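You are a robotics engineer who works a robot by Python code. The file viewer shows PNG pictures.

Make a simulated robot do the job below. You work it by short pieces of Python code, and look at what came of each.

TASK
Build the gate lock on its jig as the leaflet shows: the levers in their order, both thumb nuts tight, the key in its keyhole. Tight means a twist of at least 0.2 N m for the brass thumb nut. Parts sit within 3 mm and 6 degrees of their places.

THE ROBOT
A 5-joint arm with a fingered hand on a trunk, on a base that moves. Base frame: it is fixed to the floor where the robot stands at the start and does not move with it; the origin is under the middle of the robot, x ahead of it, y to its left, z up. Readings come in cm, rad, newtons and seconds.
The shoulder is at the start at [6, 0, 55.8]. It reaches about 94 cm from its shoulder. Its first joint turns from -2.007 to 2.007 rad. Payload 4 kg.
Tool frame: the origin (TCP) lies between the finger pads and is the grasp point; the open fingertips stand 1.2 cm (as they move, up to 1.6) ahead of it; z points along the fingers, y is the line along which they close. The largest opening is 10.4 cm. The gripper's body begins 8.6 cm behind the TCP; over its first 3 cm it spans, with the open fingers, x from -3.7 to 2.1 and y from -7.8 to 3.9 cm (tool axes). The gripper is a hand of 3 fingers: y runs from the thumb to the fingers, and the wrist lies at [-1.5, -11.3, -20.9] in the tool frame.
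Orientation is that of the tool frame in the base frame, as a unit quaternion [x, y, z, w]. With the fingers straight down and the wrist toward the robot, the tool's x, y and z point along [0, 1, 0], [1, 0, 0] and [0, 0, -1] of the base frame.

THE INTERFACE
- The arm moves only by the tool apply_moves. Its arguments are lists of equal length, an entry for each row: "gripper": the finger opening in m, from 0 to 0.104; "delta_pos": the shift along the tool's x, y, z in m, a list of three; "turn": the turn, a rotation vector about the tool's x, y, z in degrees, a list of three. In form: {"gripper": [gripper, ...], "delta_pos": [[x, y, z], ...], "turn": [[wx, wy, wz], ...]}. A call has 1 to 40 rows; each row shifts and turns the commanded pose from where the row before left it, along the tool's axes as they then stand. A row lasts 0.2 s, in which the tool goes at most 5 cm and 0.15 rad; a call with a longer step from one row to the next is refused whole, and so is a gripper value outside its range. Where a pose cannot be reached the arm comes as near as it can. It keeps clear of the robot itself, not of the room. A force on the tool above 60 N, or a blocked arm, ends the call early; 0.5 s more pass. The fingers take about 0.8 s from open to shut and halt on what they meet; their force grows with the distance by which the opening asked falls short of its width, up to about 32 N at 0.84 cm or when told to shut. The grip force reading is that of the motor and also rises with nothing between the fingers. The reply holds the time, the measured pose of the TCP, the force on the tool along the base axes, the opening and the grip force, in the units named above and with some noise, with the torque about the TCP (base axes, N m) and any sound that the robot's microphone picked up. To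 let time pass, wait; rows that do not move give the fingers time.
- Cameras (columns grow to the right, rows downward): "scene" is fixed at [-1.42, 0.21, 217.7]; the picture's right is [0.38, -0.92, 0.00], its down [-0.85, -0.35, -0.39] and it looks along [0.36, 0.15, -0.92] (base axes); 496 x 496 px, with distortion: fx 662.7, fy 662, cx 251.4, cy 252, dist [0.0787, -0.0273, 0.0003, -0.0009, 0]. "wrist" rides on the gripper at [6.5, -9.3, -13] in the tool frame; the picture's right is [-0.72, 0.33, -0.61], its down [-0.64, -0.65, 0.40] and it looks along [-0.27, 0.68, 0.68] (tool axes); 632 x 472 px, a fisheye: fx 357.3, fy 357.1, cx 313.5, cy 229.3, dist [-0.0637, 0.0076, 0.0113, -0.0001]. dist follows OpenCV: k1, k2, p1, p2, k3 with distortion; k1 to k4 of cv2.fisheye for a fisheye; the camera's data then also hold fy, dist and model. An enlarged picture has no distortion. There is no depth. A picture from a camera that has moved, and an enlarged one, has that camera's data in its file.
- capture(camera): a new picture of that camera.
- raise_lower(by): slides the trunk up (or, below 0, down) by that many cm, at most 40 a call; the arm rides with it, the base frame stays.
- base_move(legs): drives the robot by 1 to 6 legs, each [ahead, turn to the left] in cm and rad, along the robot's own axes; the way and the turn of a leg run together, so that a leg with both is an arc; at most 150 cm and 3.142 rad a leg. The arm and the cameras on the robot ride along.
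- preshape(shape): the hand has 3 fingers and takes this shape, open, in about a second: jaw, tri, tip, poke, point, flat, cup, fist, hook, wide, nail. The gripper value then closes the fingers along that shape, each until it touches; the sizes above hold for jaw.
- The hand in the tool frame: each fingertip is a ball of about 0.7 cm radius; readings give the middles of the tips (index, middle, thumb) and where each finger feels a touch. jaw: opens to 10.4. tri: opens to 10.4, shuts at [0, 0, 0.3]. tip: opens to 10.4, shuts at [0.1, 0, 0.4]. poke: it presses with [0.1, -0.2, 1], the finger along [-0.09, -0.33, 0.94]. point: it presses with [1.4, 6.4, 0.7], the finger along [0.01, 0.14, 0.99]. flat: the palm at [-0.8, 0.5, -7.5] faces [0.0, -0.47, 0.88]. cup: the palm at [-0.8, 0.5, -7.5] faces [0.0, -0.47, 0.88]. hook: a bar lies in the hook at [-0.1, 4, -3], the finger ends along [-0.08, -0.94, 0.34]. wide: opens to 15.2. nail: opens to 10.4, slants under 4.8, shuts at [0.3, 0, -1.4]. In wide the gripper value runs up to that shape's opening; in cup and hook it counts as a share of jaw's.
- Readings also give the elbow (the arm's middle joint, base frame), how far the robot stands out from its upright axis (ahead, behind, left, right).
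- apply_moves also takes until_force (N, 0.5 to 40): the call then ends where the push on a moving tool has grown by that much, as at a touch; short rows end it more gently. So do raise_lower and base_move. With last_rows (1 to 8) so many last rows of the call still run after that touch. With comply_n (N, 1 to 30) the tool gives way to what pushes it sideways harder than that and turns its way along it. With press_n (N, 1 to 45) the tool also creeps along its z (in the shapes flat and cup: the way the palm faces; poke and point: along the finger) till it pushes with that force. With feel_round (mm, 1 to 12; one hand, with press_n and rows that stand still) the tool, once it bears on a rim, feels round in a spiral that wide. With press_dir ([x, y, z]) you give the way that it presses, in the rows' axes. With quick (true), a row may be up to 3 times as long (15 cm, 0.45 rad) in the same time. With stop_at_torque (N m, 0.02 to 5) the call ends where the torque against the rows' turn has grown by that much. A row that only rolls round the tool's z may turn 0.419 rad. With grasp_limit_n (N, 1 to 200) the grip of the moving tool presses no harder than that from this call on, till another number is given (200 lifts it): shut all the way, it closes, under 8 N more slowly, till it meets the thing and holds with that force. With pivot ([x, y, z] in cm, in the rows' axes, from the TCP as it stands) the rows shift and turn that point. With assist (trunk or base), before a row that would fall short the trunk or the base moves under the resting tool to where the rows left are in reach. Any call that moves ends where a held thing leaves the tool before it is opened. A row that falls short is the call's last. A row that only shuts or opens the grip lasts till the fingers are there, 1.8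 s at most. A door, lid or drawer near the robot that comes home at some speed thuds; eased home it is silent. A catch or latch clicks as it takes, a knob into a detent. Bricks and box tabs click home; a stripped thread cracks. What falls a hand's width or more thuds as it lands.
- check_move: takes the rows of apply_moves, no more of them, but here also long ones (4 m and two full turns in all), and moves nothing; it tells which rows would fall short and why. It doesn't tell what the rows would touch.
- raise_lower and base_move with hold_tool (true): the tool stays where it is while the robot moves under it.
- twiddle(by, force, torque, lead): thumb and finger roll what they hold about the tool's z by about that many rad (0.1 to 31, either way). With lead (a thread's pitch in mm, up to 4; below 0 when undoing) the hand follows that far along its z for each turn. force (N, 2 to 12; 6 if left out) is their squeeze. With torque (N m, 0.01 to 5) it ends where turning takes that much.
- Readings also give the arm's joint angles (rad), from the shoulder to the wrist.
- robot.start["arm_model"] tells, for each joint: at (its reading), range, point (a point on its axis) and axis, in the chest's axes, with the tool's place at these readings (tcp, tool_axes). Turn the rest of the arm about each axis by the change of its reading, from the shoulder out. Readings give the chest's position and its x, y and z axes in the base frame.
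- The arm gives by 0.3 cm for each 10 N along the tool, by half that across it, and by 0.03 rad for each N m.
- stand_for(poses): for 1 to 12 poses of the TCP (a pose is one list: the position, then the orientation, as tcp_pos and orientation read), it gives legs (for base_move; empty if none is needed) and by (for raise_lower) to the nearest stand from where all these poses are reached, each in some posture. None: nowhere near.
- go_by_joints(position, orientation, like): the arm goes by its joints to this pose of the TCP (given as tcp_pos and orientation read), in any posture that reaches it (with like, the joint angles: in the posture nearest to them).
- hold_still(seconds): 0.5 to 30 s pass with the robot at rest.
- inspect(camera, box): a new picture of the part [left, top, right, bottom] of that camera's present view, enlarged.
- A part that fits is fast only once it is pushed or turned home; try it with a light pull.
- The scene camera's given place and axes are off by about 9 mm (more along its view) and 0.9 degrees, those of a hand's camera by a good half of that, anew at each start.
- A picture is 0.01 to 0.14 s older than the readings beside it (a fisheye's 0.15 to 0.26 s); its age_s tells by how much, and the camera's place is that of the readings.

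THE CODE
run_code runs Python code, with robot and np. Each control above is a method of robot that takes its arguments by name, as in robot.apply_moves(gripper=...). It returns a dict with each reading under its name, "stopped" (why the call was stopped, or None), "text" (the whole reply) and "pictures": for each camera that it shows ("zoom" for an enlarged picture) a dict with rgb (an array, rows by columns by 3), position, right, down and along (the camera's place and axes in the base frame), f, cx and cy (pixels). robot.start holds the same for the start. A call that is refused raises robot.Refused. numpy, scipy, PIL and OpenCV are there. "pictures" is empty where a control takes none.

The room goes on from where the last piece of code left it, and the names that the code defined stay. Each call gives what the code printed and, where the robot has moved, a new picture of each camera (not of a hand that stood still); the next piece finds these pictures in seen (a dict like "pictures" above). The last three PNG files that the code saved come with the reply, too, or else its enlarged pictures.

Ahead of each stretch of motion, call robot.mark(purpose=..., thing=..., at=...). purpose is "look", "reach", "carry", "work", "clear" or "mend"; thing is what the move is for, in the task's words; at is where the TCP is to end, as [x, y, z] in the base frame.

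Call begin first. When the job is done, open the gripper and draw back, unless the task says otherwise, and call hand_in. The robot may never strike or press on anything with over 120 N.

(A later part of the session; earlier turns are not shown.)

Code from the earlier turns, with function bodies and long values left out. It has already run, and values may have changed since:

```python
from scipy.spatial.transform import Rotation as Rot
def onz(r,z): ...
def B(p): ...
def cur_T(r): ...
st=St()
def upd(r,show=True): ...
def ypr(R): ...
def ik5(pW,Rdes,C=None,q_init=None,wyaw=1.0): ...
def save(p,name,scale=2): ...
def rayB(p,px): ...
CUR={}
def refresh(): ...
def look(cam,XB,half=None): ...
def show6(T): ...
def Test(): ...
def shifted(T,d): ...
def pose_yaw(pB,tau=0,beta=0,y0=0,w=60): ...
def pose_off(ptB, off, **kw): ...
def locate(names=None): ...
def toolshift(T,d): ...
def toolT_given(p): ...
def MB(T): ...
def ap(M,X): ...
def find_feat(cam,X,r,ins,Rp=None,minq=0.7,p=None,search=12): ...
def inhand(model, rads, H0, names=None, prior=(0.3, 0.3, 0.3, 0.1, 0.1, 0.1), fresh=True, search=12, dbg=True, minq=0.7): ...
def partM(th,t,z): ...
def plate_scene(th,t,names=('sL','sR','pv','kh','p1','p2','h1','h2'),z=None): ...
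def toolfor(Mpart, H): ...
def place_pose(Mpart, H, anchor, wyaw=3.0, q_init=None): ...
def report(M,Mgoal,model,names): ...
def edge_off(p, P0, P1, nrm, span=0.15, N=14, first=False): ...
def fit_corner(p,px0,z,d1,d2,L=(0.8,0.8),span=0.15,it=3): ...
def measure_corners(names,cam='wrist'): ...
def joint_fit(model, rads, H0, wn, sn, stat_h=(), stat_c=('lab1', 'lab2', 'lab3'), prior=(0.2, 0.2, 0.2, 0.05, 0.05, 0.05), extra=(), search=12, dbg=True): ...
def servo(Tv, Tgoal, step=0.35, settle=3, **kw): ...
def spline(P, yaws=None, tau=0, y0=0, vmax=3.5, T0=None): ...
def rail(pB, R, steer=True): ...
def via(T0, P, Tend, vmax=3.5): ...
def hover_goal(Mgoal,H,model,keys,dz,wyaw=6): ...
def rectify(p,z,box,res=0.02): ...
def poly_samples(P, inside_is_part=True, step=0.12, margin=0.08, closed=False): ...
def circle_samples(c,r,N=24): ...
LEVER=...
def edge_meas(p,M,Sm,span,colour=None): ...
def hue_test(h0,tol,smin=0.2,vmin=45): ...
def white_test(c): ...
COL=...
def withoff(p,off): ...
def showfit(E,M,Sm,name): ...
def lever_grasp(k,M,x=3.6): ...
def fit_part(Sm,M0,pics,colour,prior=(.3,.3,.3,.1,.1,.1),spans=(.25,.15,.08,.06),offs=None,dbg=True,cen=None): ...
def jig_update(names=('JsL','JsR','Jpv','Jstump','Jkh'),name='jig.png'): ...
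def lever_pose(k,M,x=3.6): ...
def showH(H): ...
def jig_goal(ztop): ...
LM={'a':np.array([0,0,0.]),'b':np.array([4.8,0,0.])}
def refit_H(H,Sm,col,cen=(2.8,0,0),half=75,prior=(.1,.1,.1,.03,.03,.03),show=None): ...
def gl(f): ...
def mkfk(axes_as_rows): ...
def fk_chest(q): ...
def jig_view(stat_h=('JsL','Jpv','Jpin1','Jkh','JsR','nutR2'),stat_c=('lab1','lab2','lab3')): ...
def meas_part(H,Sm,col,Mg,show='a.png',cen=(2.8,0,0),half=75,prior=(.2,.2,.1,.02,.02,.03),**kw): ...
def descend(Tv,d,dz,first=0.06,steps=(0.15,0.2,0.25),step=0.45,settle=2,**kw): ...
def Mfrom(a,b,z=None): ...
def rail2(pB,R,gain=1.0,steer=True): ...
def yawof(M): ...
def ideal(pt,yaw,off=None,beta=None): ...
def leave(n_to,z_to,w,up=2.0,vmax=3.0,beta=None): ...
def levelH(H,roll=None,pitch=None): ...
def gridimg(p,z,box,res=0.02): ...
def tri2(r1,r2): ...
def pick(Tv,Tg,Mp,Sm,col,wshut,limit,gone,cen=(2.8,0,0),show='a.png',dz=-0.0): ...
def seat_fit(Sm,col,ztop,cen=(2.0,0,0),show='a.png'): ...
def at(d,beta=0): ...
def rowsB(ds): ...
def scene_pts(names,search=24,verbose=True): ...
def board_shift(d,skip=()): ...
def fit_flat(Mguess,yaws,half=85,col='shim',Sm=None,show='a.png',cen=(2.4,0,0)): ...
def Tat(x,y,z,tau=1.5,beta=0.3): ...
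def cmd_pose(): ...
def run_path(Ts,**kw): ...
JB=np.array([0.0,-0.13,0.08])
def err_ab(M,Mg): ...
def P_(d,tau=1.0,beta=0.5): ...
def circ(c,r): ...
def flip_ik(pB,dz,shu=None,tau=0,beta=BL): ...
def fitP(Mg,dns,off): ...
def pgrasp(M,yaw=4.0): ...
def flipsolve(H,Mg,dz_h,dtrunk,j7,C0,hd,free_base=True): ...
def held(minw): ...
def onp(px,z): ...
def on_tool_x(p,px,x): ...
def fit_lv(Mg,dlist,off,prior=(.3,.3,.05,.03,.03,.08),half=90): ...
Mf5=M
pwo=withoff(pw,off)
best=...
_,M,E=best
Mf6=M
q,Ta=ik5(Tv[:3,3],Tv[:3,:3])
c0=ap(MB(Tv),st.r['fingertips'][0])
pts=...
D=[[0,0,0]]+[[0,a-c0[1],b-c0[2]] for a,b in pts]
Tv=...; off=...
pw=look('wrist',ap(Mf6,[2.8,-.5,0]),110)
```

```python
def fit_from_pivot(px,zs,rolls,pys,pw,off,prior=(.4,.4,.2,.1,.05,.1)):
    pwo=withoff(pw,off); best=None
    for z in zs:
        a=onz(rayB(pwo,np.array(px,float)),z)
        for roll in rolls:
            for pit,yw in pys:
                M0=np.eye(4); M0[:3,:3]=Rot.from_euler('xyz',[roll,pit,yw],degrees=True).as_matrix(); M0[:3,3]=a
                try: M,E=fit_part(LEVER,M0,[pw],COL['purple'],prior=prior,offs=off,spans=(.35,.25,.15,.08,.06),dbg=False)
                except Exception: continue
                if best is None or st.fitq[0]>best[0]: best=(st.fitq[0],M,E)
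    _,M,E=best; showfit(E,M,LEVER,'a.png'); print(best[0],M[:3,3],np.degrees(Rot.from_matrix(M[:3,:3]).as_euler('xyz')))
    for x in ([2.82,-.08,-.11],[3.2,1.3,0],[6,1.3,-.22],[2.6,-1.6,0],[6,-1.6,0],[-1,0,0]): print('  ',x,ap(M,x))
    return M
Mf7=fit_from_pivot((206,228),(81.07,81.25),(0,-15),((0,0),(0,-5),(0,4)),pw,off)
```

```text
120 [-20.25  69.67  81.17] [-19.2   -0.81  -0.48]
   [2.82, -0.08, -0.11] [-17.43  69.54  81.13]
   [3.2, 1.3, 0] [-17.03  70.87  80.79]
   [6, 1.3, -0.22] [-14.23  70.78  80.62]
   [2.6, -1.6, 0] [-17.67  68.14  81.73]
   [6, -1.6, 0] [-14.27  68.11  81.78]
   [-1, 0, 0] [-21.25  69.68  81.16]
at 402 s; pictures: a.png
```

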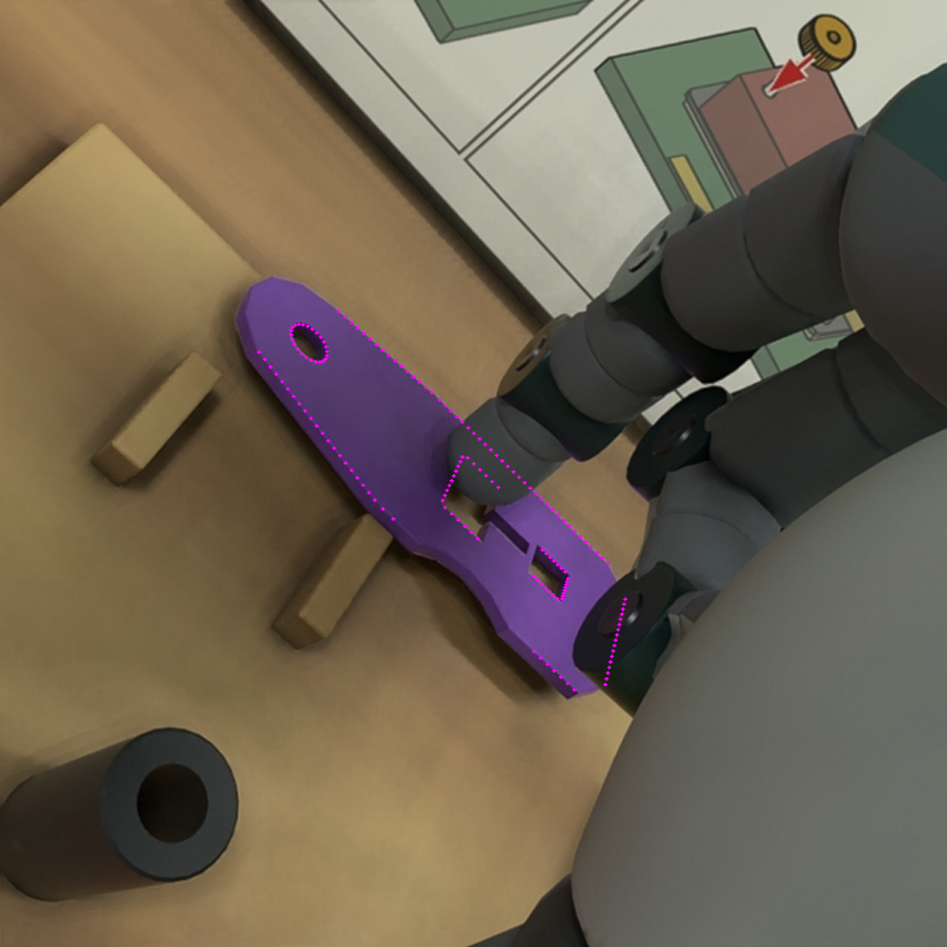

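```python
for i,l in enumerate(st.log[:114]):
    T=cur_T(l); p=B(T[:3,3])
    if l['shape']=='nail' or (l.get('touch') and l['time']<140): print(i,l['time'],l['shape'],p.round(1),ypr(T[:3,:3]).round(0),'w',l['grip_width'],'gf',l['grasp_force'],'Fz',l['contact_force'][2],l.get('touch'),l['fingertips'][0],l['fingertips'][2],(l['stopped'] or '')[:45])
```

```text
15 31.5 wide [11.8 50.1 83.9] [-9. 55. -0.] w 9.78 gf 7.0 Fz 1.4 [[0.71, 5.0, -1.33], [-1.19, 4.99, 0.22], [0.19, -5.24, -0.71]] [0.6, 5.92, 0.21] [0.01, -5.86, 0.04] 
18 36.3 nail [17.3 53.8 90.3] [34.  0. -0.] w 9.35 gf 0.0 Fz -0.4 None [0.06, 5.41, 0.43] [0.02, -5.92, 0.09] 
19 39.7 nail [17.2 53.8 90.3] [34.  0. -0.] w 6.19 gf 0.1 Fz 0.0 None [0.07, 3.73, -0.23] [-0.02, -3.99, -0.46] 
20 40.9 nail [17.3 53.8 90.3] [34.  0.  0.] w 5.53 gf 0.0 Fz 0.0 None [0.03, 3.09, -0.79] [0.04, -3.3, -0.94] 
21 41.8 nail [17.2 53.8 90.3] [34.  0.  0.] w 3.85 gf 0.2 Fz 0.6 None [0.05, 2.37, -0.93] [-0.02, -2.54, -1.18] 
22 43.5 nail [17.2 53.8 90.3] [34.  0.  0.] w 4.83 gf 0.0 Fz -0.6 None [0.11, 3.09, -1.45] [0.11, -3.18, -1.43] 
23 45.0 nail [17.3 53.7 81.2] [34.  0.  0.] w 3.75 gf 0.1 Fz -0.4 None [0.12, 2.51, -1.37] [0.1, -2.54, -1.51] 
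24 47.5 nail [17.1 54.  80.3] [34.  0.  0.] w 3.73 gf 0.1 Fz 2.3 [[0.51, 2.19, -0.72], None, None] [0.12, 2.51, -1.37] [0.1, -2.54, -1.51] 
25 48.0 nail [17.1 54.  80.3] [34.  0.  0.] w 3.77 gf 0.0 Fz 2.3 [[0.45, 2.2, -0.71], None, None] [0.12, 2.51, -1.37] [0.1, -2.54, -1.51] 
26 49.3 nail [17.1 54.  80.3] [34.  0.  0.] w 2.07 gf 4.3 Fz 0.9 [[0.22, 1.21, -1.5], None, [0.11, -1.27, -1.42]] [0.34, 1.74, -1.47] [0.21, -1.97, -1.49] 
27 51.1 nail [26.2 52.  80.2] [27. -0.  0.] w 2.13 gf 3.8 Fz -0.5 [[0.14, 1.31, -1.42], None, [0.07, -1.26, -1.5]] [0.19, 1.83, -1.43] [0.14, -1.87, -1.5] 
28 53.2 nail [26.1 52.2 79.2] [27. -0.  0.] w 2.14 gf 3.0 Fz 1.1 [[0.21, 1.35, -1.24], None, [0.09, -1.29, -1.56]] [0.19, 1.83, -1.43] [0.14, -1.87, -1.5] 
29 54.4 nail [26.1 52.1 79.2] [27. -0.  0.] w 3.87 gf 0.0 Fz 3.3 [[0.47, 2.28, -0.73], None, None] [0.05, 2.58, -1.48] [0.09, -2.71, -1.48] 
30 56.1 nail [21.4 53.3 88.6] [30.  0.  0.] w 3.71 gf 0.0 Fz 0.4 None [0.13, 2.6, -1.34] [0.06, -2.51, -1.47] 
35 67.0 jaw [18.7 52.1 85. ] [ 34.  -0. -12.] w 2.05 gf 0.0 Fz -0.9 [[0.17, 1.51, 0.33], [-0.47, 1.48, 0.29], None] [0.62, 1.71, 0.43] [-0.02, -1.85, 0.29] 
36 68.1 jaw [19.4 51.6 85.1] [ 34.  -0. -12.] w 1.82 gf 0.0 Fz 0.4 [[0.03, 1.6, 0.34], [-0.5, 1.65, 0.3], None] [0.6, 1.7, 0.54] [-0.02, -1.85, 0.29] 
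38 70.8 nail [14.2 50.9 88.2] [38. -0.  0.] w 9.53 gf 0.0 Fz 0.5 None [0.06, 5.7, 0.21] [0.01, -5.77, 0.22] 
39 74.8 nail [14.2 50.9 88.2] [38. -0.  0.] w 4.81 gf 0.1 Fz 0.5 None [0.09, 3.04, -1.25] [0.09, -3.0, -1.47] 
40 76.5 nail [14.4 51.1 81.2] [41. -2.  0.] w 4.76 gf 0.1 Fz 0.2 None [0.16, 3.02, -1.39] [0.12, -3.15, -1.35] 
41 78.2 nail [14.2 51.2 80.7] [41. -2.  0.] w 4.81 gf 0.0 Fz 1.0 [None, None, [-0.29, -2.74, -0.62]] [0.16, 3.02, -1.39] [0.16, -3.21, -1.42] stopped in row 6: the force on the tool chang
42 78.8 nail [14.2 51.2 80.7] [41. -2.  0.] w 4.82 gf 0.0 Fz 0.3 [None, None, [-0.35, -2.7, -0.63]] [0.16, 3.02, -1.39] [0.16, -3.21, -1.42] 
43 80.9 nail [14.4 51.1 80.3] [41. -2.  0.] w 4.81 gf 0.1 Fz 1.1 [None, None, [0.04, -2.7, -0.89]] [0.16, 3.02, -1.39] [0.05, -3.02, -1.42] stopped in row 8: the force on the tool chang
44 81.4 nail [14.4 51.1 80.3] [41. -2.  0.] w 4.81 gf 0.1 Fz 1.3 [None, None, [0.15, -2.6, -0.93]] [0.16, 3.02, -1.39] [0.05, -3.02, -1.42] 
45 82.9 nail [14.4 51.1 80.4] [41. -2.  0.] w 4.45 gf 10.2 Fz 3.1 [[-0.21, 2.57, -0.78], None, [-0.08, -2.59, -0.77]] [0.24, 2.95, -1.42] [0.05, -3.02, -1.42] 
46 84.2 nail [14.3 51.  80.7] [41. -2.  0.] w 4.71 gf 10.0 Fz -1.9 [[-0.3, 2.62, -0.8], None, [-0.25, -2.58, -0.61]] [0.24, 2.95, -1.42] [0.05, -3.02, -1.42] 
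47 86.2 nail [14.3 51.  80.7] [41. -2.  0.] w 4.4 gf 9.7 Fz -1.9 [[-0.23, 2.62, -0.77], None, [-0.24, -2.56, -0.68]] [0.24, 2.95, -1.42] [0.05, -3.02, -1.42] 
48 87.9 nail [14.3 51.  85.1] [41. -2.  0.] w 4.4 gf 10.4 Fz -2.1 [[-0.42, 2.57, -0.69], None, [-0.06, -2.58, -0.66]] [0.24, 2.95, -1.42] [0.18, -3.17, -1.39] 
49 90.3 nail [14.2 51.1 81. ] [41. -2.  0.] w 3.1 gf 9.2 Fz 0.4 None [0.23, 2.04, -1.47] [0.16, -2.25, -1.67] stopped in row 9: the held thing left the too
50 93.0 nail [14.3 51.1 80.5] [41. -2. -0.] w 3.6 gf 0.1 Fz 1.6 [[0.54, 2.06, -0.65], None, None] [0.23, 2.48, -1.38] [0.22, -2.57, -1.47] stopped in row 10: the force on the tool chan
51 93.5 nail [14.3 51.  80.5] [41. -2. -0.] w 3.6 gf 0.2 Fz 2.3 [[0.52, 2.06, -0.64], None, None] [0.23, 2.48, -1.38] [0.22, -2.57, -1.47] 
52 94.2 nail [14.3 51.2 80.9] [41. -2.  0.] w 3.6 gf 0.0 Fz -0.7 None [0.01, 2.51, -1.28] [0.22, -2.57, -1.47] 
53 95.2 nail [14.3 51.2 80.9] [41. -2.  0.] w 4.87 gf 0.1 Fz 0.3 None [0.12, 3.16, -1.38] [0.09, -3.21, -1.4] 
54 96.3 nail [13.7 50.9 80.8] [43. -3.  0.] w 4.87 gf 0.1 Fz 0.4 None [0.12, 3.16, -1.38] [0.09, -3.21, -1.4] 
55 98.2 nail [13.5 51.  80.2] [43. -3. -0.] w 4.77 gf 0.1 Fz 6.7 [[0.35, 2.78, -0.58], None, [-0.1, -2.59, -0.73]] [0.12, 3.16, -1.38] [0.19, -3.04, -1.37] 
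56 99.0 nail [13.6 50.9 80.2] [43. -3.  0.] w 4.56 gf 5.5 Fz 5.2 [[-0.1, 2.68, -0.78], None, [-0.18, -2.45, -0.82]] [0.12, 3.16, -1.38] [0.11, -3.01, -1.46] 
57 101.1 nail [13.5 50.9 81.2] [43. -3.  0.] w 4.62 gf 18.2 Fz -3.1 [[-0.25, 2.7, -0.75], None, [-0.21, -2.51, -0.53]] [0.15, 3.0, -1.36] [0.23, -3.04, -1.39] 
58 103.4 nail [15.1 49.2 83.2] [42. -3. -0.] w 4.62 gf 17.8 Fz -2.2 [[-0.31, 2.7, -0.74], None, [-0.23, -2.47, -0.5]] [0.15, 3.0, -1.36] [0.1, -3.0, -1.35] 
59 105.9 nail [24.8 57.8 83.1] [16. -3. -0.] w 4.62 gf 18.2 Fz -1.9 [[-0.43, 2.77, -0.73], None, [-0.14, -2.47, -0.54]] [0.15, 3.0, -1.36] [0.1, -3.0, -1.35] 
60 109.2 nail [39.4 58.1 82.8] [ 0. -3.  1.] w 4.63 gf 18.1 Fz 4.5 [[-0.33, 2.71, -0.73], None, [-0.13, -2.46, -0.62]] [0.14, 3.12, -1.33] [0.09, -2.84, -1.42] 
61 110.5 nail [39.3 58.  83.2] [ 0. -3.  1.] w 4.64 gf 17.7 Fz -2.6 [[-0.24, 2.65, -0.72], None, [-0.28, -2.52, -0.63]] [0.14, 3.12, -1.33] [0.11, -3.03, -1.44] 
62 111.6 nail [38.8 57.6 82.9] [-1. -2.  0.] w 4.64 gf 18.2 Fz -3.5 [[-0.32, 2.69, -0.67], None, [-0.36, -2.52, -0.59]] [0.14, 3.12, -1.33] [0.11, -3.03, -1.44] 
63 114.4 nail [39.2 57.6 81.8] [-1. -2.  0.] w 4.64 gf 18.4 Fz -2.5 [[-0.35, 2.73, -0.7], None, [-0.34, -2.5, -0.59]] [0.14, 3.12, -1.33] [0.11, -2.87, -1.43] stopped in row 11: the force on the tool chan
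64 114.9 nail [39.2 57.6 81.8] [-1. -2.  0.] w 4.64 gf 18.0 Fz -2.0 [[-0.28, 2.74, -0.67], None, [-0.34, -2.53, -0.68]] [0.14, 3.12, -1.33] [0.11, -2.87, -1.43] 
65 115.6 nail [39.1 57.6 81.8] [-1. -2.  0.] w 4.67 gf 0.0 Fz -0.7 None [0.06, 3.21, -1.28] [0.11, -3.0, -1.4] 
66 117.9 nail [39.1 45.8 89.3] [-4. -0. -0.] w 4.72 gf 0.0 Fz 1.1 None [0.07, 3.1, -1.39] [0.11, -3.22, -1.46] 
67 120.2 nail [ 6.3 45.6 89.5] [-3. -0.  0.] w 4.72 gf 0.2 Fz -1.0 None [0.07, 3.1, -1.39] [0.11, -3.22, -1.46] 
71 125.5 jaw [ 3.6 45.7 82.3] [0. 0. 0.] w 2.15 gf 21.9 Fz 0.0 [[0.61, 1.12, 0.31], [-1.09, 1.15, 0.31], [-0.02, -1.02, 0.19]] [0.63, 1.56, 0.39] [0.05, -1.55, 0.21] 
72 127.0 jaw [ 3.8 45.5 83.8] [0. 0. 0.] w 1.99 gf 21.4 Fz -1.0 [[0.59, 1.07, 0.31], [-1.07, 1.19, 0.32], [-0.01, -1.0, 0.19]] [0.51, 1.54, 0.27] [0.05, -1.55, 0.21] 
73 129.6 jaw [46.3 45.7 83.7] [-1.  0.  0.] w 1.98 gf 22.1 Fz -1.3 [[0.63, 1.08, 0.31], [-1.09, 1.21, 0.23], [-0.01, -1.01, 0.24]] [0.56, 1.53, 0.36] [0.05, -1.55, 0.21] 
74 138.2 jaw [45.8 59.  84.9] [-2.  1. -0.] w 1.73 gf 22.1 Fz -1.0 [[0.38, 1.1, 0.42], [-1.06, 1.27, 0.35], [-0.14, -1.07, 0.19]] [0.47, 1.51, 0.43] [-0.07, -1.52, 0.22] 
75 139.3 jaw [45.5 59.  84.7] [-1.  1.  0.] w 1.73 gf 22.1 Fz -1.2 [[0.38, 1.09, 0.44], [-1.1, 1.24, 0.29], [-0.14, -1.11, 0.19]] [0.47, 1.51, 0.43] [-0.07, -1.52, 0.22]
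at 402 s; pictures: none, as the robot has not moved
```

```python
Ml=np.eye(4); Ml[:3,:3]=Rot.from_euler('z',-0.5,degrees=True).as_matrix(); Ml[:3,3]=[-20.25,69.7,81.07]
NP_=np.array([0.15,0,-0.70])
Pc=ap(Ml,[3.55,-0.1,0]); Th=pose_off(np.r_[Pc[:2],82.1],NP_,tau=1.5,beta=0.8,y0=8); print(show6(Th))
robot.mark(purpose='reach',thing='purple lever',at=shifted(Th,[0,0,-1.25])[:3,3].tolist())
q,Ta=ik5(Tv[:3,3],Tv[:3,:3]); Ta[:3,3]=Tv[:3,3]; p=B(Ta[:3,3]); pe=B(Th[:3,3])
Ts=via(Ta,[p+[0,0.1,0.45],np.r_[pe[0],pe[1]-1.3,pe[2]+1.2]],Th,vmax=1.0); N=len(Ts)-1; print(N,[B(T[:3,3]).round(1) for T in Ts])
g=[0.073,0.06]+[0.03]*(N-2)+[0.03]*3
r=run_path(Ts,grip=g,settle=3,check=False)
try: Tv,off=locate()
except Exception as e: print(e); Tv=Test()
pw=look('wrist',ap(Ml,[2.8,0,0]),100); best=None
for roll in (0,-10,-19):
    M0=Ml.copy(); M0[:3,:3]=Rot.from_euler('xyz',[roll,0,-.5],degrees=True).as_matrix(); M0[2,3]+=-roll*0.008
    M,E=fit_part(LEVER,M0,[pw],COL['purple'],prior=(.3,.3,.1,.1,.05,.08),offs=off)
    if best is None or st.fitq[0]>best[0]: best=(st.fitq[0],M,E)
_,M,E=best; showfit(E,M,LEVER,'a.png'); Mf8=M
print([ap(MB(Tv),f).round(2) for f in st.r['fingertips']])
```

```text
[-16.57  69.57  81.4    6.67   1.5    0.8 ]
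8 [array([-16.9,  65.8,  82.7]), array([-16.9,  65.8,  83.1]), array([-16.8,  66. ,  83.2]), array([-16.7,  66.7,  83. ]), array([-16.6,  67.6,  82.8]), array([-16.6,  68.4,  82.6]), array([-16.6,  68.9,  82.2]), array([-16.6,  69.3,  81.8]), array([-16.6,  69.6,  81.4])]
t 403.9 tcpB [-16.47  69.56  81.3 ] ytb [6.8  1.27 1.08] F [0.15 0.75 0.4 ] w 3.02 gf 0.1 base [-11.09   5.79] -1.25 stop None
    mean force: [0.19, 0.18, -0.15] | fingertips: [[0.13, 2.12, -1.39], [-0.89, -0.39, -4.68], [0.11, -2.31, -1.53]] | joints allow a turn about the tool's z of: [0.0, 0.0]
  loc 1 res 0.01 vision [-16.63  69.58  81.19   6.99   1.2    0.98] est [-16.51  69.56  81.29   6.94   1.27   1.18]
  edges [144] of 162 inl 0.95 med 0.18 pos [-20.27  69.66  81.07] rot [ 0.3   0.56 -0.11]
  edges [144] of 162 inl 0.95 med 0.17 pos [-20.28  69.63  81.11] rot [0.09 0.73 0.01]
  edges [139] of 162 inl 0.98 med 0.2 pos [-20.29  69.57  81.2 ] rot [-0.55  0.9   0.19]
[array([-16.99,  71.7 ,  82.54]), array([-15.61,  69.4 ,  85.85]), array([-16.43,  67.31,  82.76])]
at 404 s; pictures: scene, wrist, a.png
```

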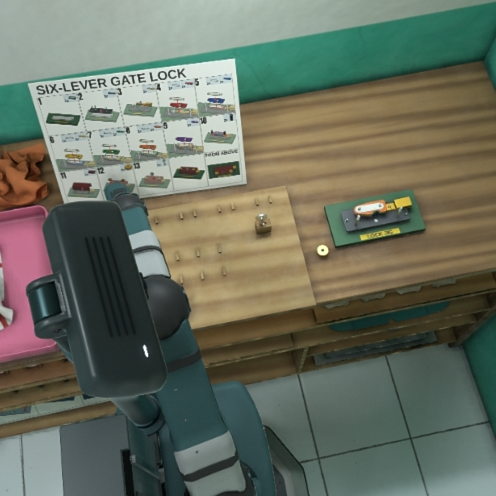

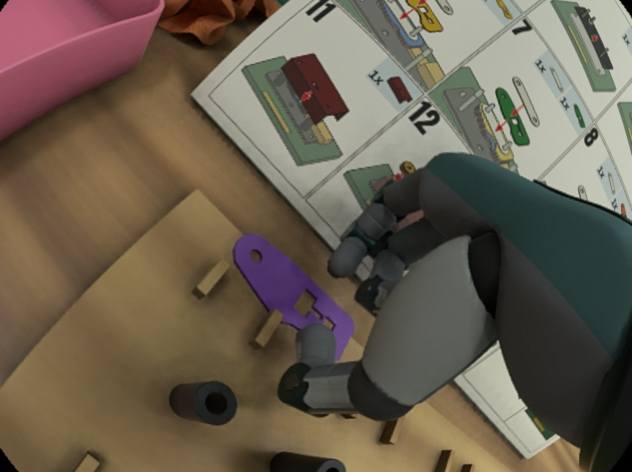

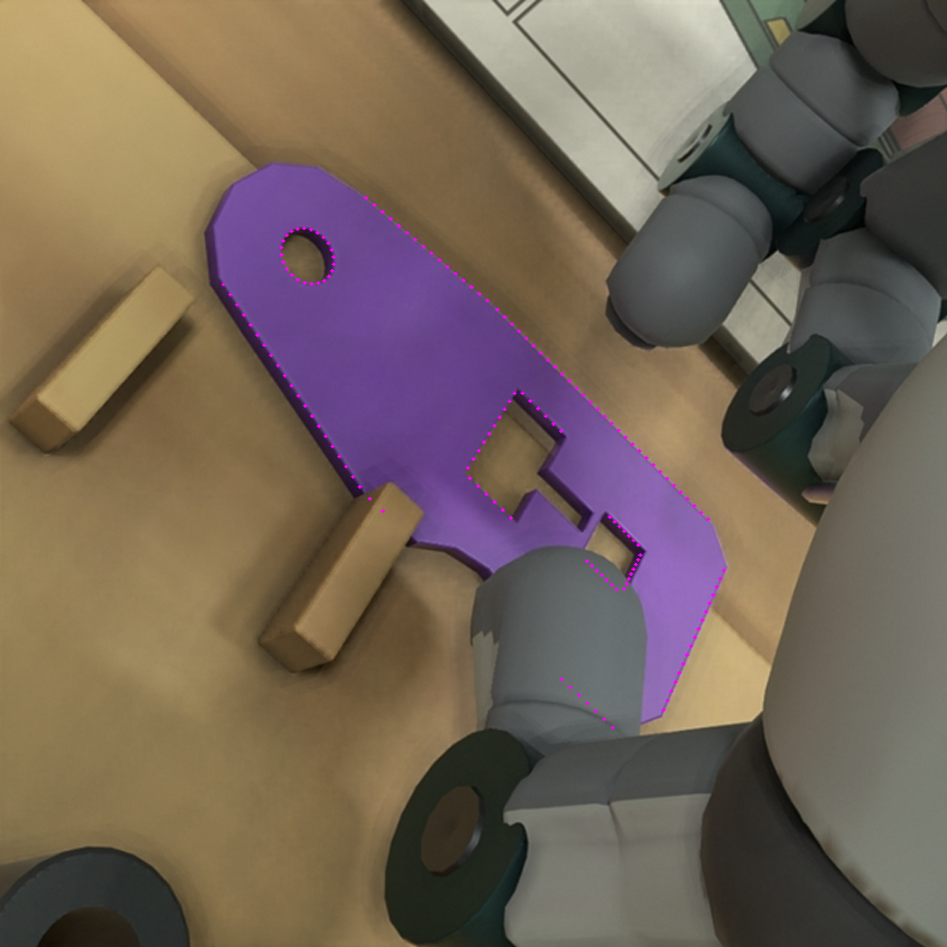

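```python
r=descend(Tv,[-0.12,0.03],1.35,first=0.3,steps=(0.3,0.25),step=0.17,settle=0,until_force=2.5)
z=B(np.array(r['tcp_pos']))[2]
if z<80.45:
    r=upd(robot.apply_moves(gripper=[0.0]*2,delta_pos=[[0,0,0]]*2,turn=[[0,0,0]]*2,grasp_limit_n=8,press_n=3)); st.grip=0.0
try: Tv,off=locate()
except Exception as e: print(e); Tv=Test()
pw=look('wrist',ap(Mf8,[2.8,0,0]),100); best=None
for yw in (0,4,7):
    M0=Mf8.copy(); M0[:3,:3]=Rot.from_euler('z',yw,degrees=True).as_matrix(); M0[:3,3]=ap(Mf8,[3.6,0,0])-M0[:3,:3]@[3.6,0,0]; M0[2,3]=81.07
    M,E=fit_part(LEVER,M0,[pw],COL['purple'],prior=(.3,.3,.05,.05,.03,.08),offs=off)
    if best is None or st.fitq[0]>best[0]: best=(st.fitq[0],M,E)
_,M,E=best; showfit(E,M,LEVER,'a.png'); Mf9=M; H=np.linalg.inv(MB(Tv))@M; showH(H)
```

```text
t 405.8 tcpB [-16.7   69.6   80.16] ytb [6.8  1.27 1.08] F [ 0.21 -0.75  2.7 ] w 3.01 gf 0.0 base [-11.1    5.78] -1.25 stop stopped in row 6: the force on the tool changed by as much as was asked; the commanded pose now lies on the row's line, as far along as the tool got
    fingertips: [[0.13, 2.12, -1.39], [-0.89, -0.39, -4.68], [0.11, -2.31, -1.53]] | touch: [-, -, [-0.05, -2.04, -0.7]] | joints allow a turn about the tool's z of: [0.0, 0.0] | stopped in row 6: the force on the tool changed by as much as was asked; the commanded pose now lies on the row's line, as far along as the tool got
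t 407.6 tcpB [-16.7   69.65  80.16] ytb [6.8  1.47 0.92] F [0.14 1.97 2.6 ] w 2.19 gf 7.9 base [-11.08   5.79] -1.25 stop None
    mean force: [1.53, 0.43, 3.37] | fingertips: [[0.2, 1.81, -1.29], [-0.9, -0.29, -5.64], [0.15, -1.94, -1.49]] | touch: [[0.25, 1.36, -0.88], -, [0.05, -1.24, -0.76]] | joints allow a turn about the tool's z of: [0.0, 0.0]
  loc 1 res 0.01 vision [-16.71  69.59  79.95   6.98   1.32   1.05] est [-16.66  69.59  80.13   6.9    1.35   1.  ]
  edges [151] of 162 inl 0.93 med 0.25 pos [-20.26  69.54  81.09] rot [-0.67  1.08  0.3 ]
  edges [151] of 162 inl 0.92 med 0.23 pos [-20.26  69.53  81.09] rot [-0.7   1.15  0.36]
  edges [151] of 162 inl 0.91 med 0.24 pos [-20.26  69.53  81.1 ] rot [-0.7   1.21  0.41]
  H [ 3.55  0.35 -1.06] [ 0.53 -0.1  -6.66]
at 408 s; pictures: scene, wrist, a.png
```

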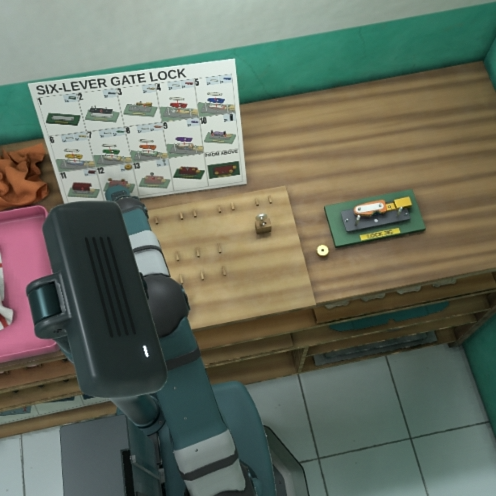

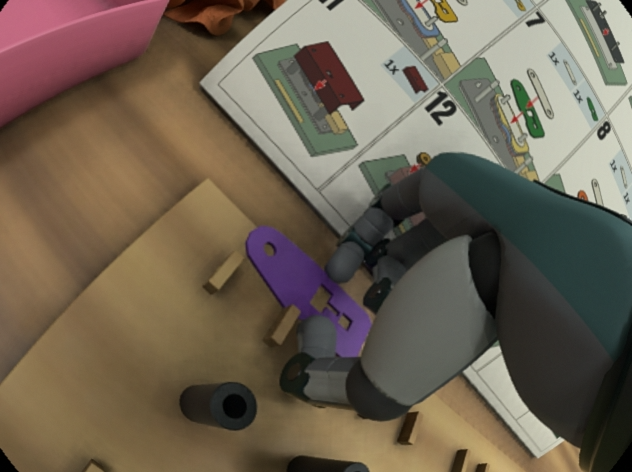

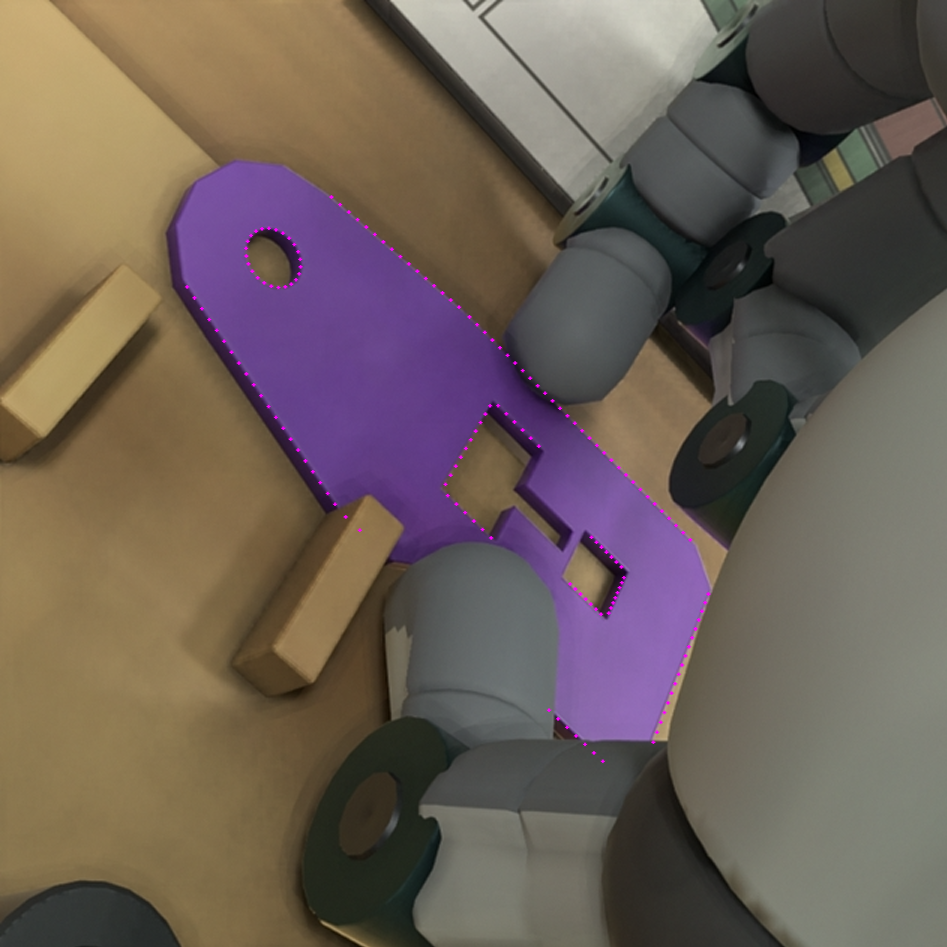

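```python
Mg=jig_goal(84.78)
robot.mark(purpose='carry',thing='purple lever',at=toolfor(Mg,H)[:3,3].tolist())
ds=rowsB([[0,0.03,0.3],[0,0.05,0.5],[0,0,0.7]])+[[0,0,0]]*2
r=upd(robot.apply_moves(gripper=[0.0]*len(ds),delta_pos=ds,turn=[[0,0,0]]*len(ds)))
def refitH2(H,yaws=(0,3,6),half=100):
    refresh(); Mt=MB(toolT_given(CUR['wrist'])); pw=look('wrist',ap(Mt@H,[2.8,0,0]),half); best=None
    for yw in yaws:
        C=np.eye(4); C[:3,3]=[3.6,0,0]; Rz=np.eye(4); Rz[:3,:3]=Rot.from_euler('z',yw,degrees=True).as_matrix()
        try: M,E=fit_part(LEVER,Mt@H@C@Rz@np.linalg.inv(C),[pw],COL['purple'],prior=(.15,.15,.1,.05,.05,.06),dbg=False)
        except Exception: continue
        if best is None or st.fitq[0]>best[0]: best=(st.fitq[0],M,E)
    _,M,E=best; showfit(E,M,LEVER,'a.png'); H2=np.linalg.inv(Mt)@M; print(best[0],end=''); showH(H2); return H2
H1=refitH2(H)
```

```text
t 408.7 tcpB [-16.59  69.72  81.46] ytb [7.01 1.27 1.08] F [-0.08  0.42  0.4 ] w 2.19 gf 8.1 base [-11.09   5.81] -1.25 stop None
    mean force: [-0.08, -0.23, -0.24] | fingertips: [[0.2, 1.81, -1.29], [-0.92, -0.27, -5.82], [0.32, -1.83, -1.5]] | touch: [[0.26, 1.39, -0.83], -, [0.24, -1.32, -0.79]] | joints allow a turn about the tool's z of: [0.0, 0.0]
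147  H [ 3.55  0.38 -0.95] [-0.58 -0.82 -6.58]
at 409 s; pictures: scene, wrist, a.png
```

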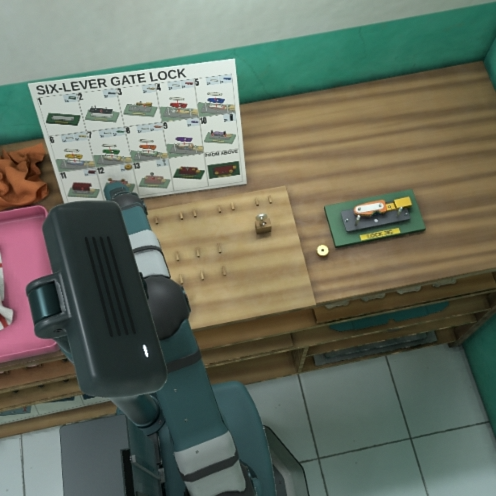

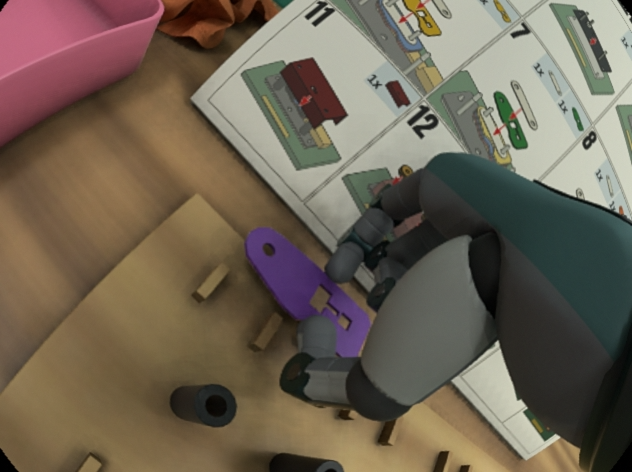

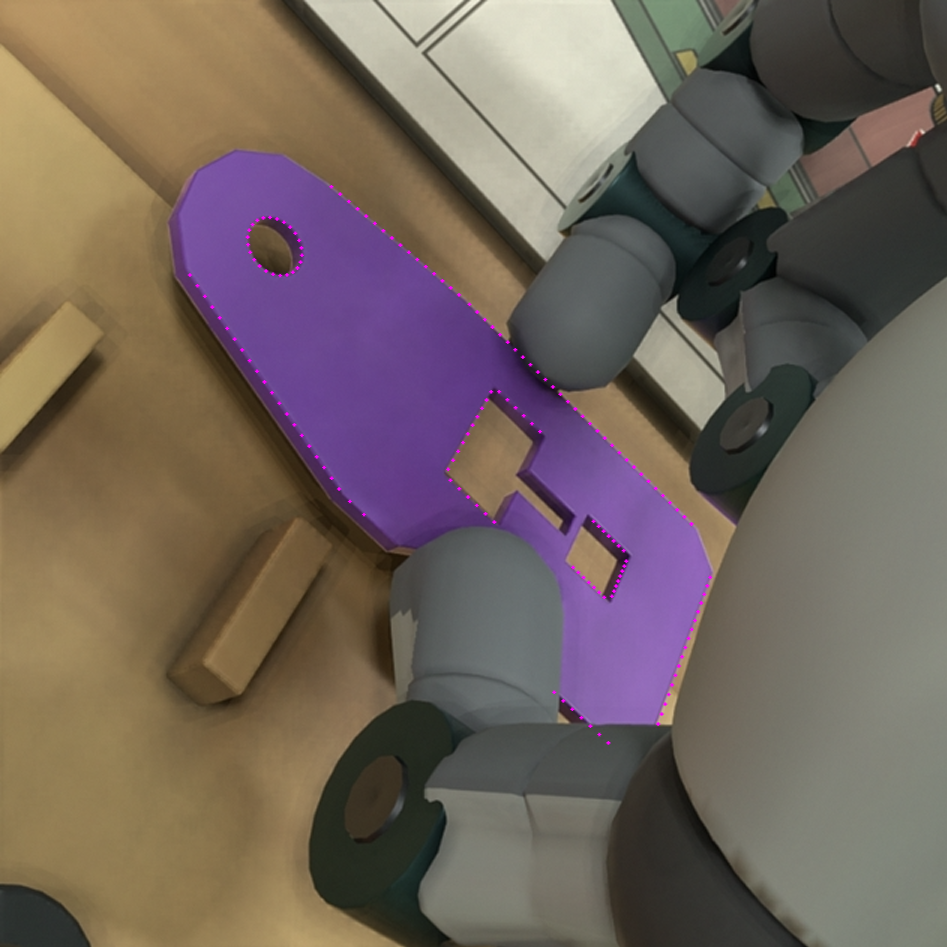

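```python
Ta=Test(); p=B(Ta[:3,3]); Te=pose_yaw(np.array([-12.5,52.0,86.0]),tau=0.8,beta=0.6,y0=8)
Ts=via(Ta,[p+[0,-0.2,2.6],np.array([-15.8,65.0,85.5])],Te,vmax=3.0); print(len(Ts))
r=run_path(Ts,grip=0.0)
if held(1.9):
    H1=refitH2(H1,(0,))
    Td=toolfor(Mg,levelH(H1,0,0)); print(show6(Td))
    r=rail2(B(Td[:3,3]),Td[:3,:3])
    H1=refitH2(H1,(0,2))
    print(show6(hover_goal(Mg,H1,LM,['a','b'],1.3)))
```

```text
10
t 411.1 tcpB [-12.5   51.83  86.06] ytb [5.67 0.89 0.79] F [ 0.63 -0.31 -0.4 ] w 2.19 gf 7.8 base [-11.09   5.79] -1.25 stop None
    fingertips: [[0.2, 1.81, -1.29], [-0.92, -0.27, -5.82], [0.32, -1.83, -1.5]] | touch: [[0.23, 1.41, -0.82], -, [0.26, -1.34, -0.84]] | joints allow a turn about the tool's z of: [0.0, 0.0]
117  H [ 3.53  0.41 -0.89] [-0.98 -0.98 -6.31]
[39.29 59.   83.89  7.81 -0.    0.  ]
  rail 53.27 0.03 (np.float64(53.27), np.float64(53.07))
t 414.2 tcpB [39.01 51.65 86.04] ytb [7.92 0.8  0.73] F [-0.6   0.53  0.  ] w 2.19 gf 8.3 base [41.98  5.6 ] 0.82 stop None
    fingertips: [[0.2, 1.81, -1.29], [-0.92, -0.27, -5.82], [0.32, -1.83, -1.5]] | touch: [[0.22, 1.4, -0.8], -, [0.34, -1.29, -0.82]]
137  H [ 3.54  0.4  -0.89] [-1.   -1.3  -6.57]
[39.31 59.04 85.2   8.07 -0.33 -1.12]
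at 414 s; pictures: scene, wrist, a.png
```

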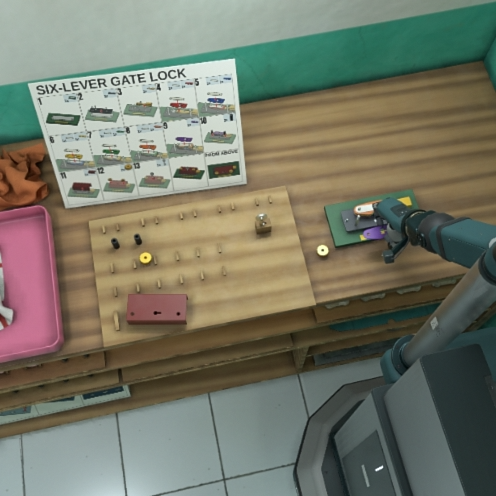

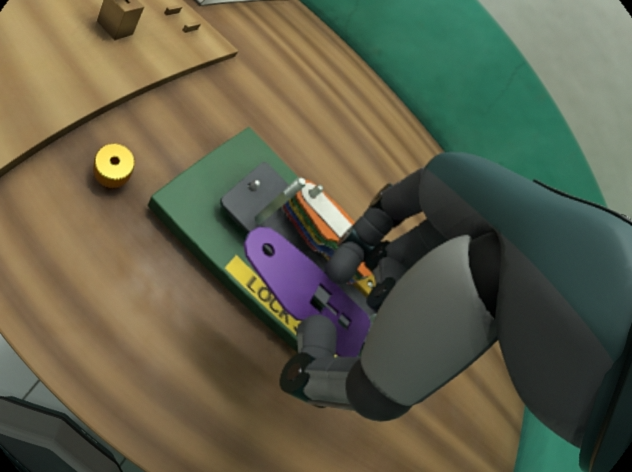

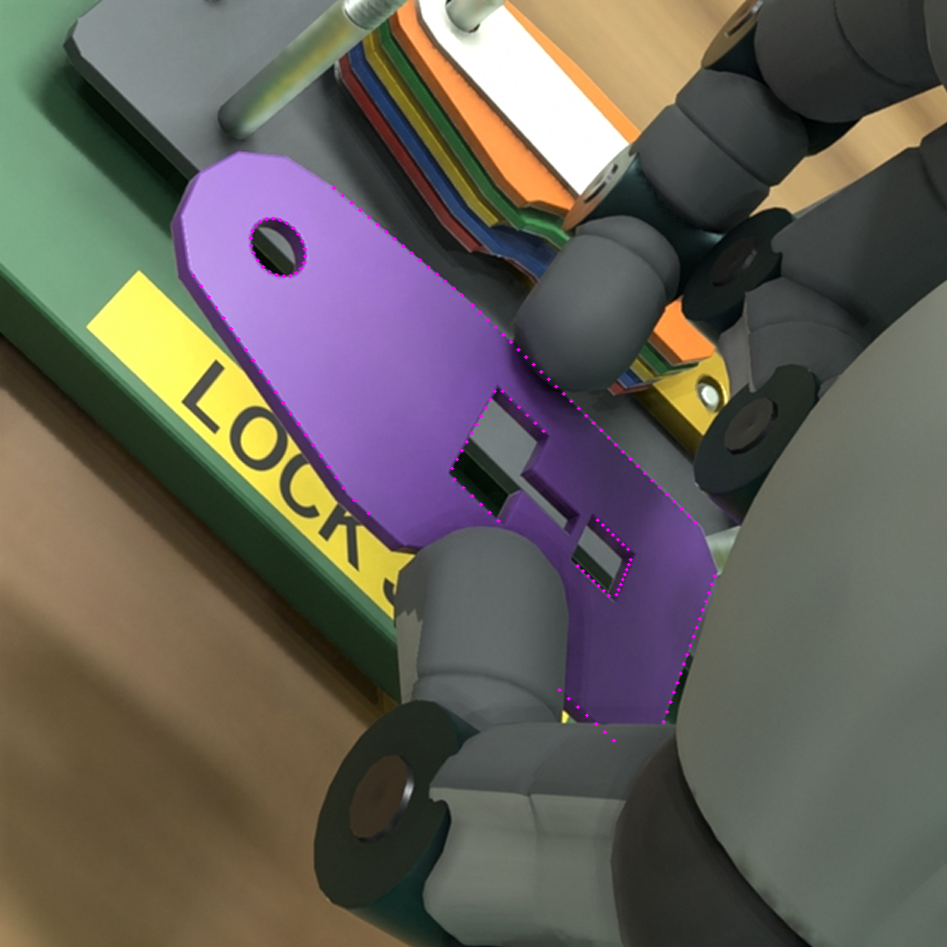

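```python
print(JB)
Th=hover_goal(Mg,H1,LM,['a','b'],1.35); Th=shifted(Th,[0,-0.05,0.05]); pe=B(Th[:3,3])
Ta=Test(); p=B(Ta[:3,3])
Ts=via(Ta,[np.array([p[0]+.1,54.2,86.9]),np.array([pe[0],58.2,86.8])],Th,vmax=2.0); print(len(Ts))
r=run_path(Ts,grip=0.0,settle=4)
Tv,M,H2=meas_part(H1,LEVER,COL['purple'],Mg,half=95)
```

```text
[ 0.   -0.13  0.08]
7
t 416.3 tcpB [39.45 59.06 85.26] ytb [ 8.02 -0.21 -1.22] F [0.11 0.16 0.2 ] w 2.18 gf 7.7 base [41.99  5.61] 0.8 stop None
    mean force: [-0.08, -0.13, -0.5] | fingertips: [[0.2, 1.81, -1.29], [-0.92, -0.27, -5.82], [0.18, -1.88, -1.57]] | touch: [[0.02, 1.3, -0.82], -, [0.35, -1.35, -0.85]] | joints allow a turn about the tool's z of: [0.0, 0.0]
  jig ['lab1', 'lab2', 'JsL', 'Jpin1', 'Jkh'] res 0.26 vision [39.35 59.08 85.13  8.08 -0.14 -1.23] est [39.37 58.99 85.27  8.02 -0.25 -1.3 ]
  edges [152, 91] of 162 inl 0.92 med 0.28 pos [35.82 58.98 85.9 ] rot [ 0.53 -2.47  1.85]
  part rot [ 0.53 -2.47  1.85] goal yaw 1.5 {'a': [0.085, 0.061, 1.121], 'b': [0.079, 0.09, 1.328]}
  H [ 3.51  0.42 -0.77] [-0.71 -2.46 -6.17]
at 416 s; pictures: scene, wrist, a.png
```

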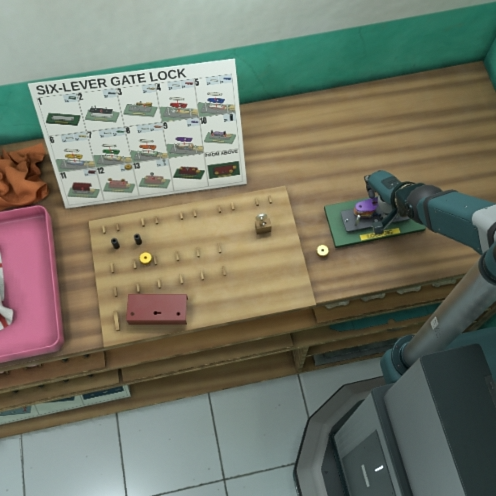

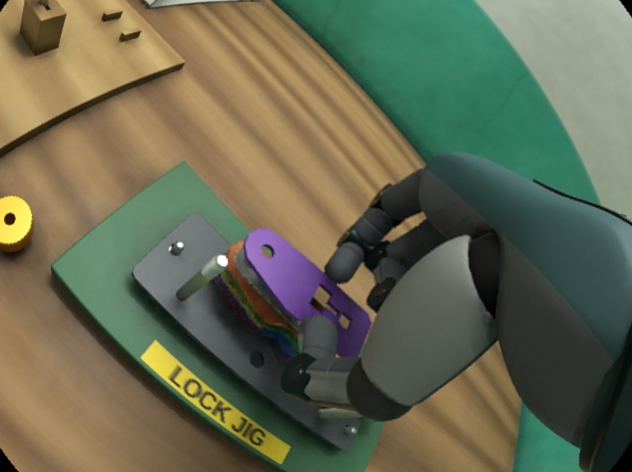

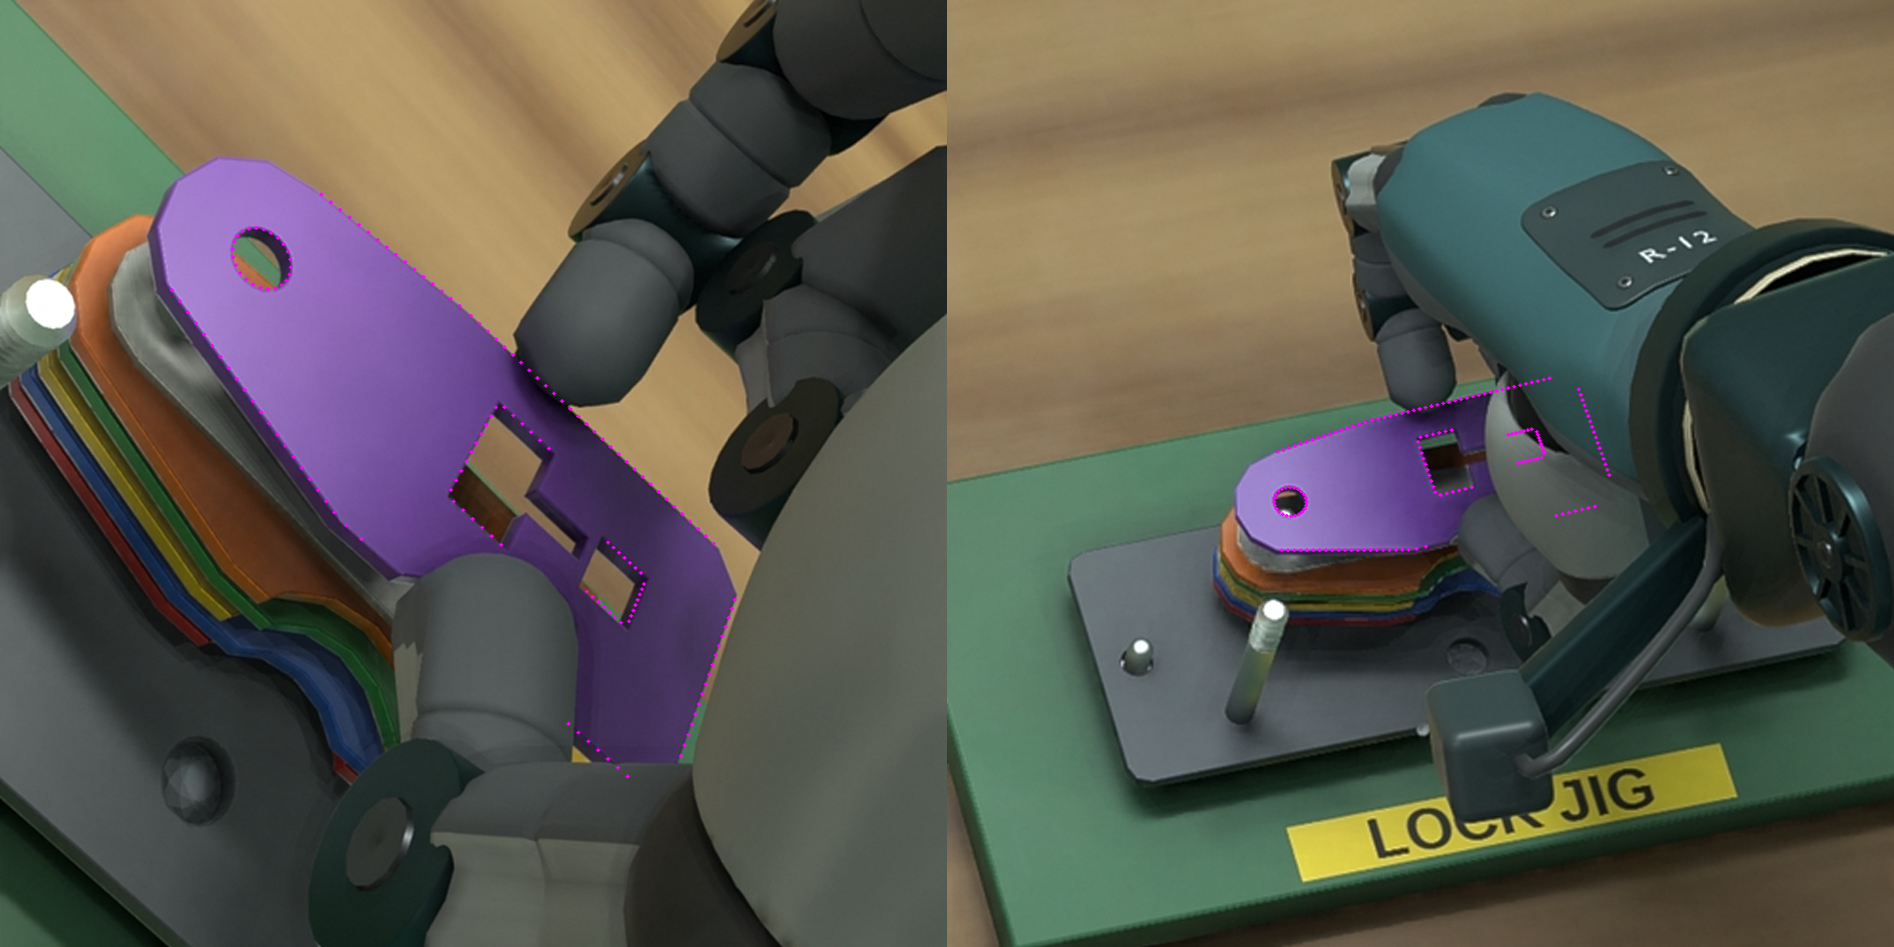

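```python
r=descend(Tv,[-0.082,-0.075],1.2,first=0.06,steps=(0.12,0.15,0.2,0.2),step=0.25,settle=1,until_force=2.5)
Tv,M,H3=meas_part(H2,LEVER,COL['purple'],Mg,half=95)
```

```text
t 418.2 tcpB [39.31 59.03 84.38] ytb [ 8.02 -0.21 -1.22] F [ 0.2   0.47 -0.4 ] w 0.63 gf 0.1 base [41.99  5.62] 0.8 stop stopped in row 7: the held thing left the tool; the commanded pose is now the measured one
    fingertips: [[0.41, 0.71, -1.37], [-0.97, -0.45, -4.74], [0.41, -1.07, -1.46]] | joints allow a turn about the tool's z of: [0.0, 0.0] | stopped in row 7: the held thing left the tool; the commanded pose is now the measured one
  jig ['lab1', 'lab2', 'JsL', 'Jpv', 'Jpin1', 'Jkh'] res 1.5 vision [39.25 59.05 84.3   8.15 -0.12 -1.22] est [39.25 59.01 84.4   8.03 -0.18 -1.18]
  edges [74, 69] of 162 inl 0.87 med 0.48 pos [35.77 58.94 84.77] rot [-0.2  -1.34 -1.09]
  part rot [-0.2  -1.34 -1.09] goal yaw 1.5 {'a': [0.03, 0.019, -0.01], 'b': [0.029, -0.198, 0.102]}
  H [ 3.46  0.39 -0.47] [-1.42 -1.42 -9.21]
at 418 s; pictures: scene, wrist, a.png
```

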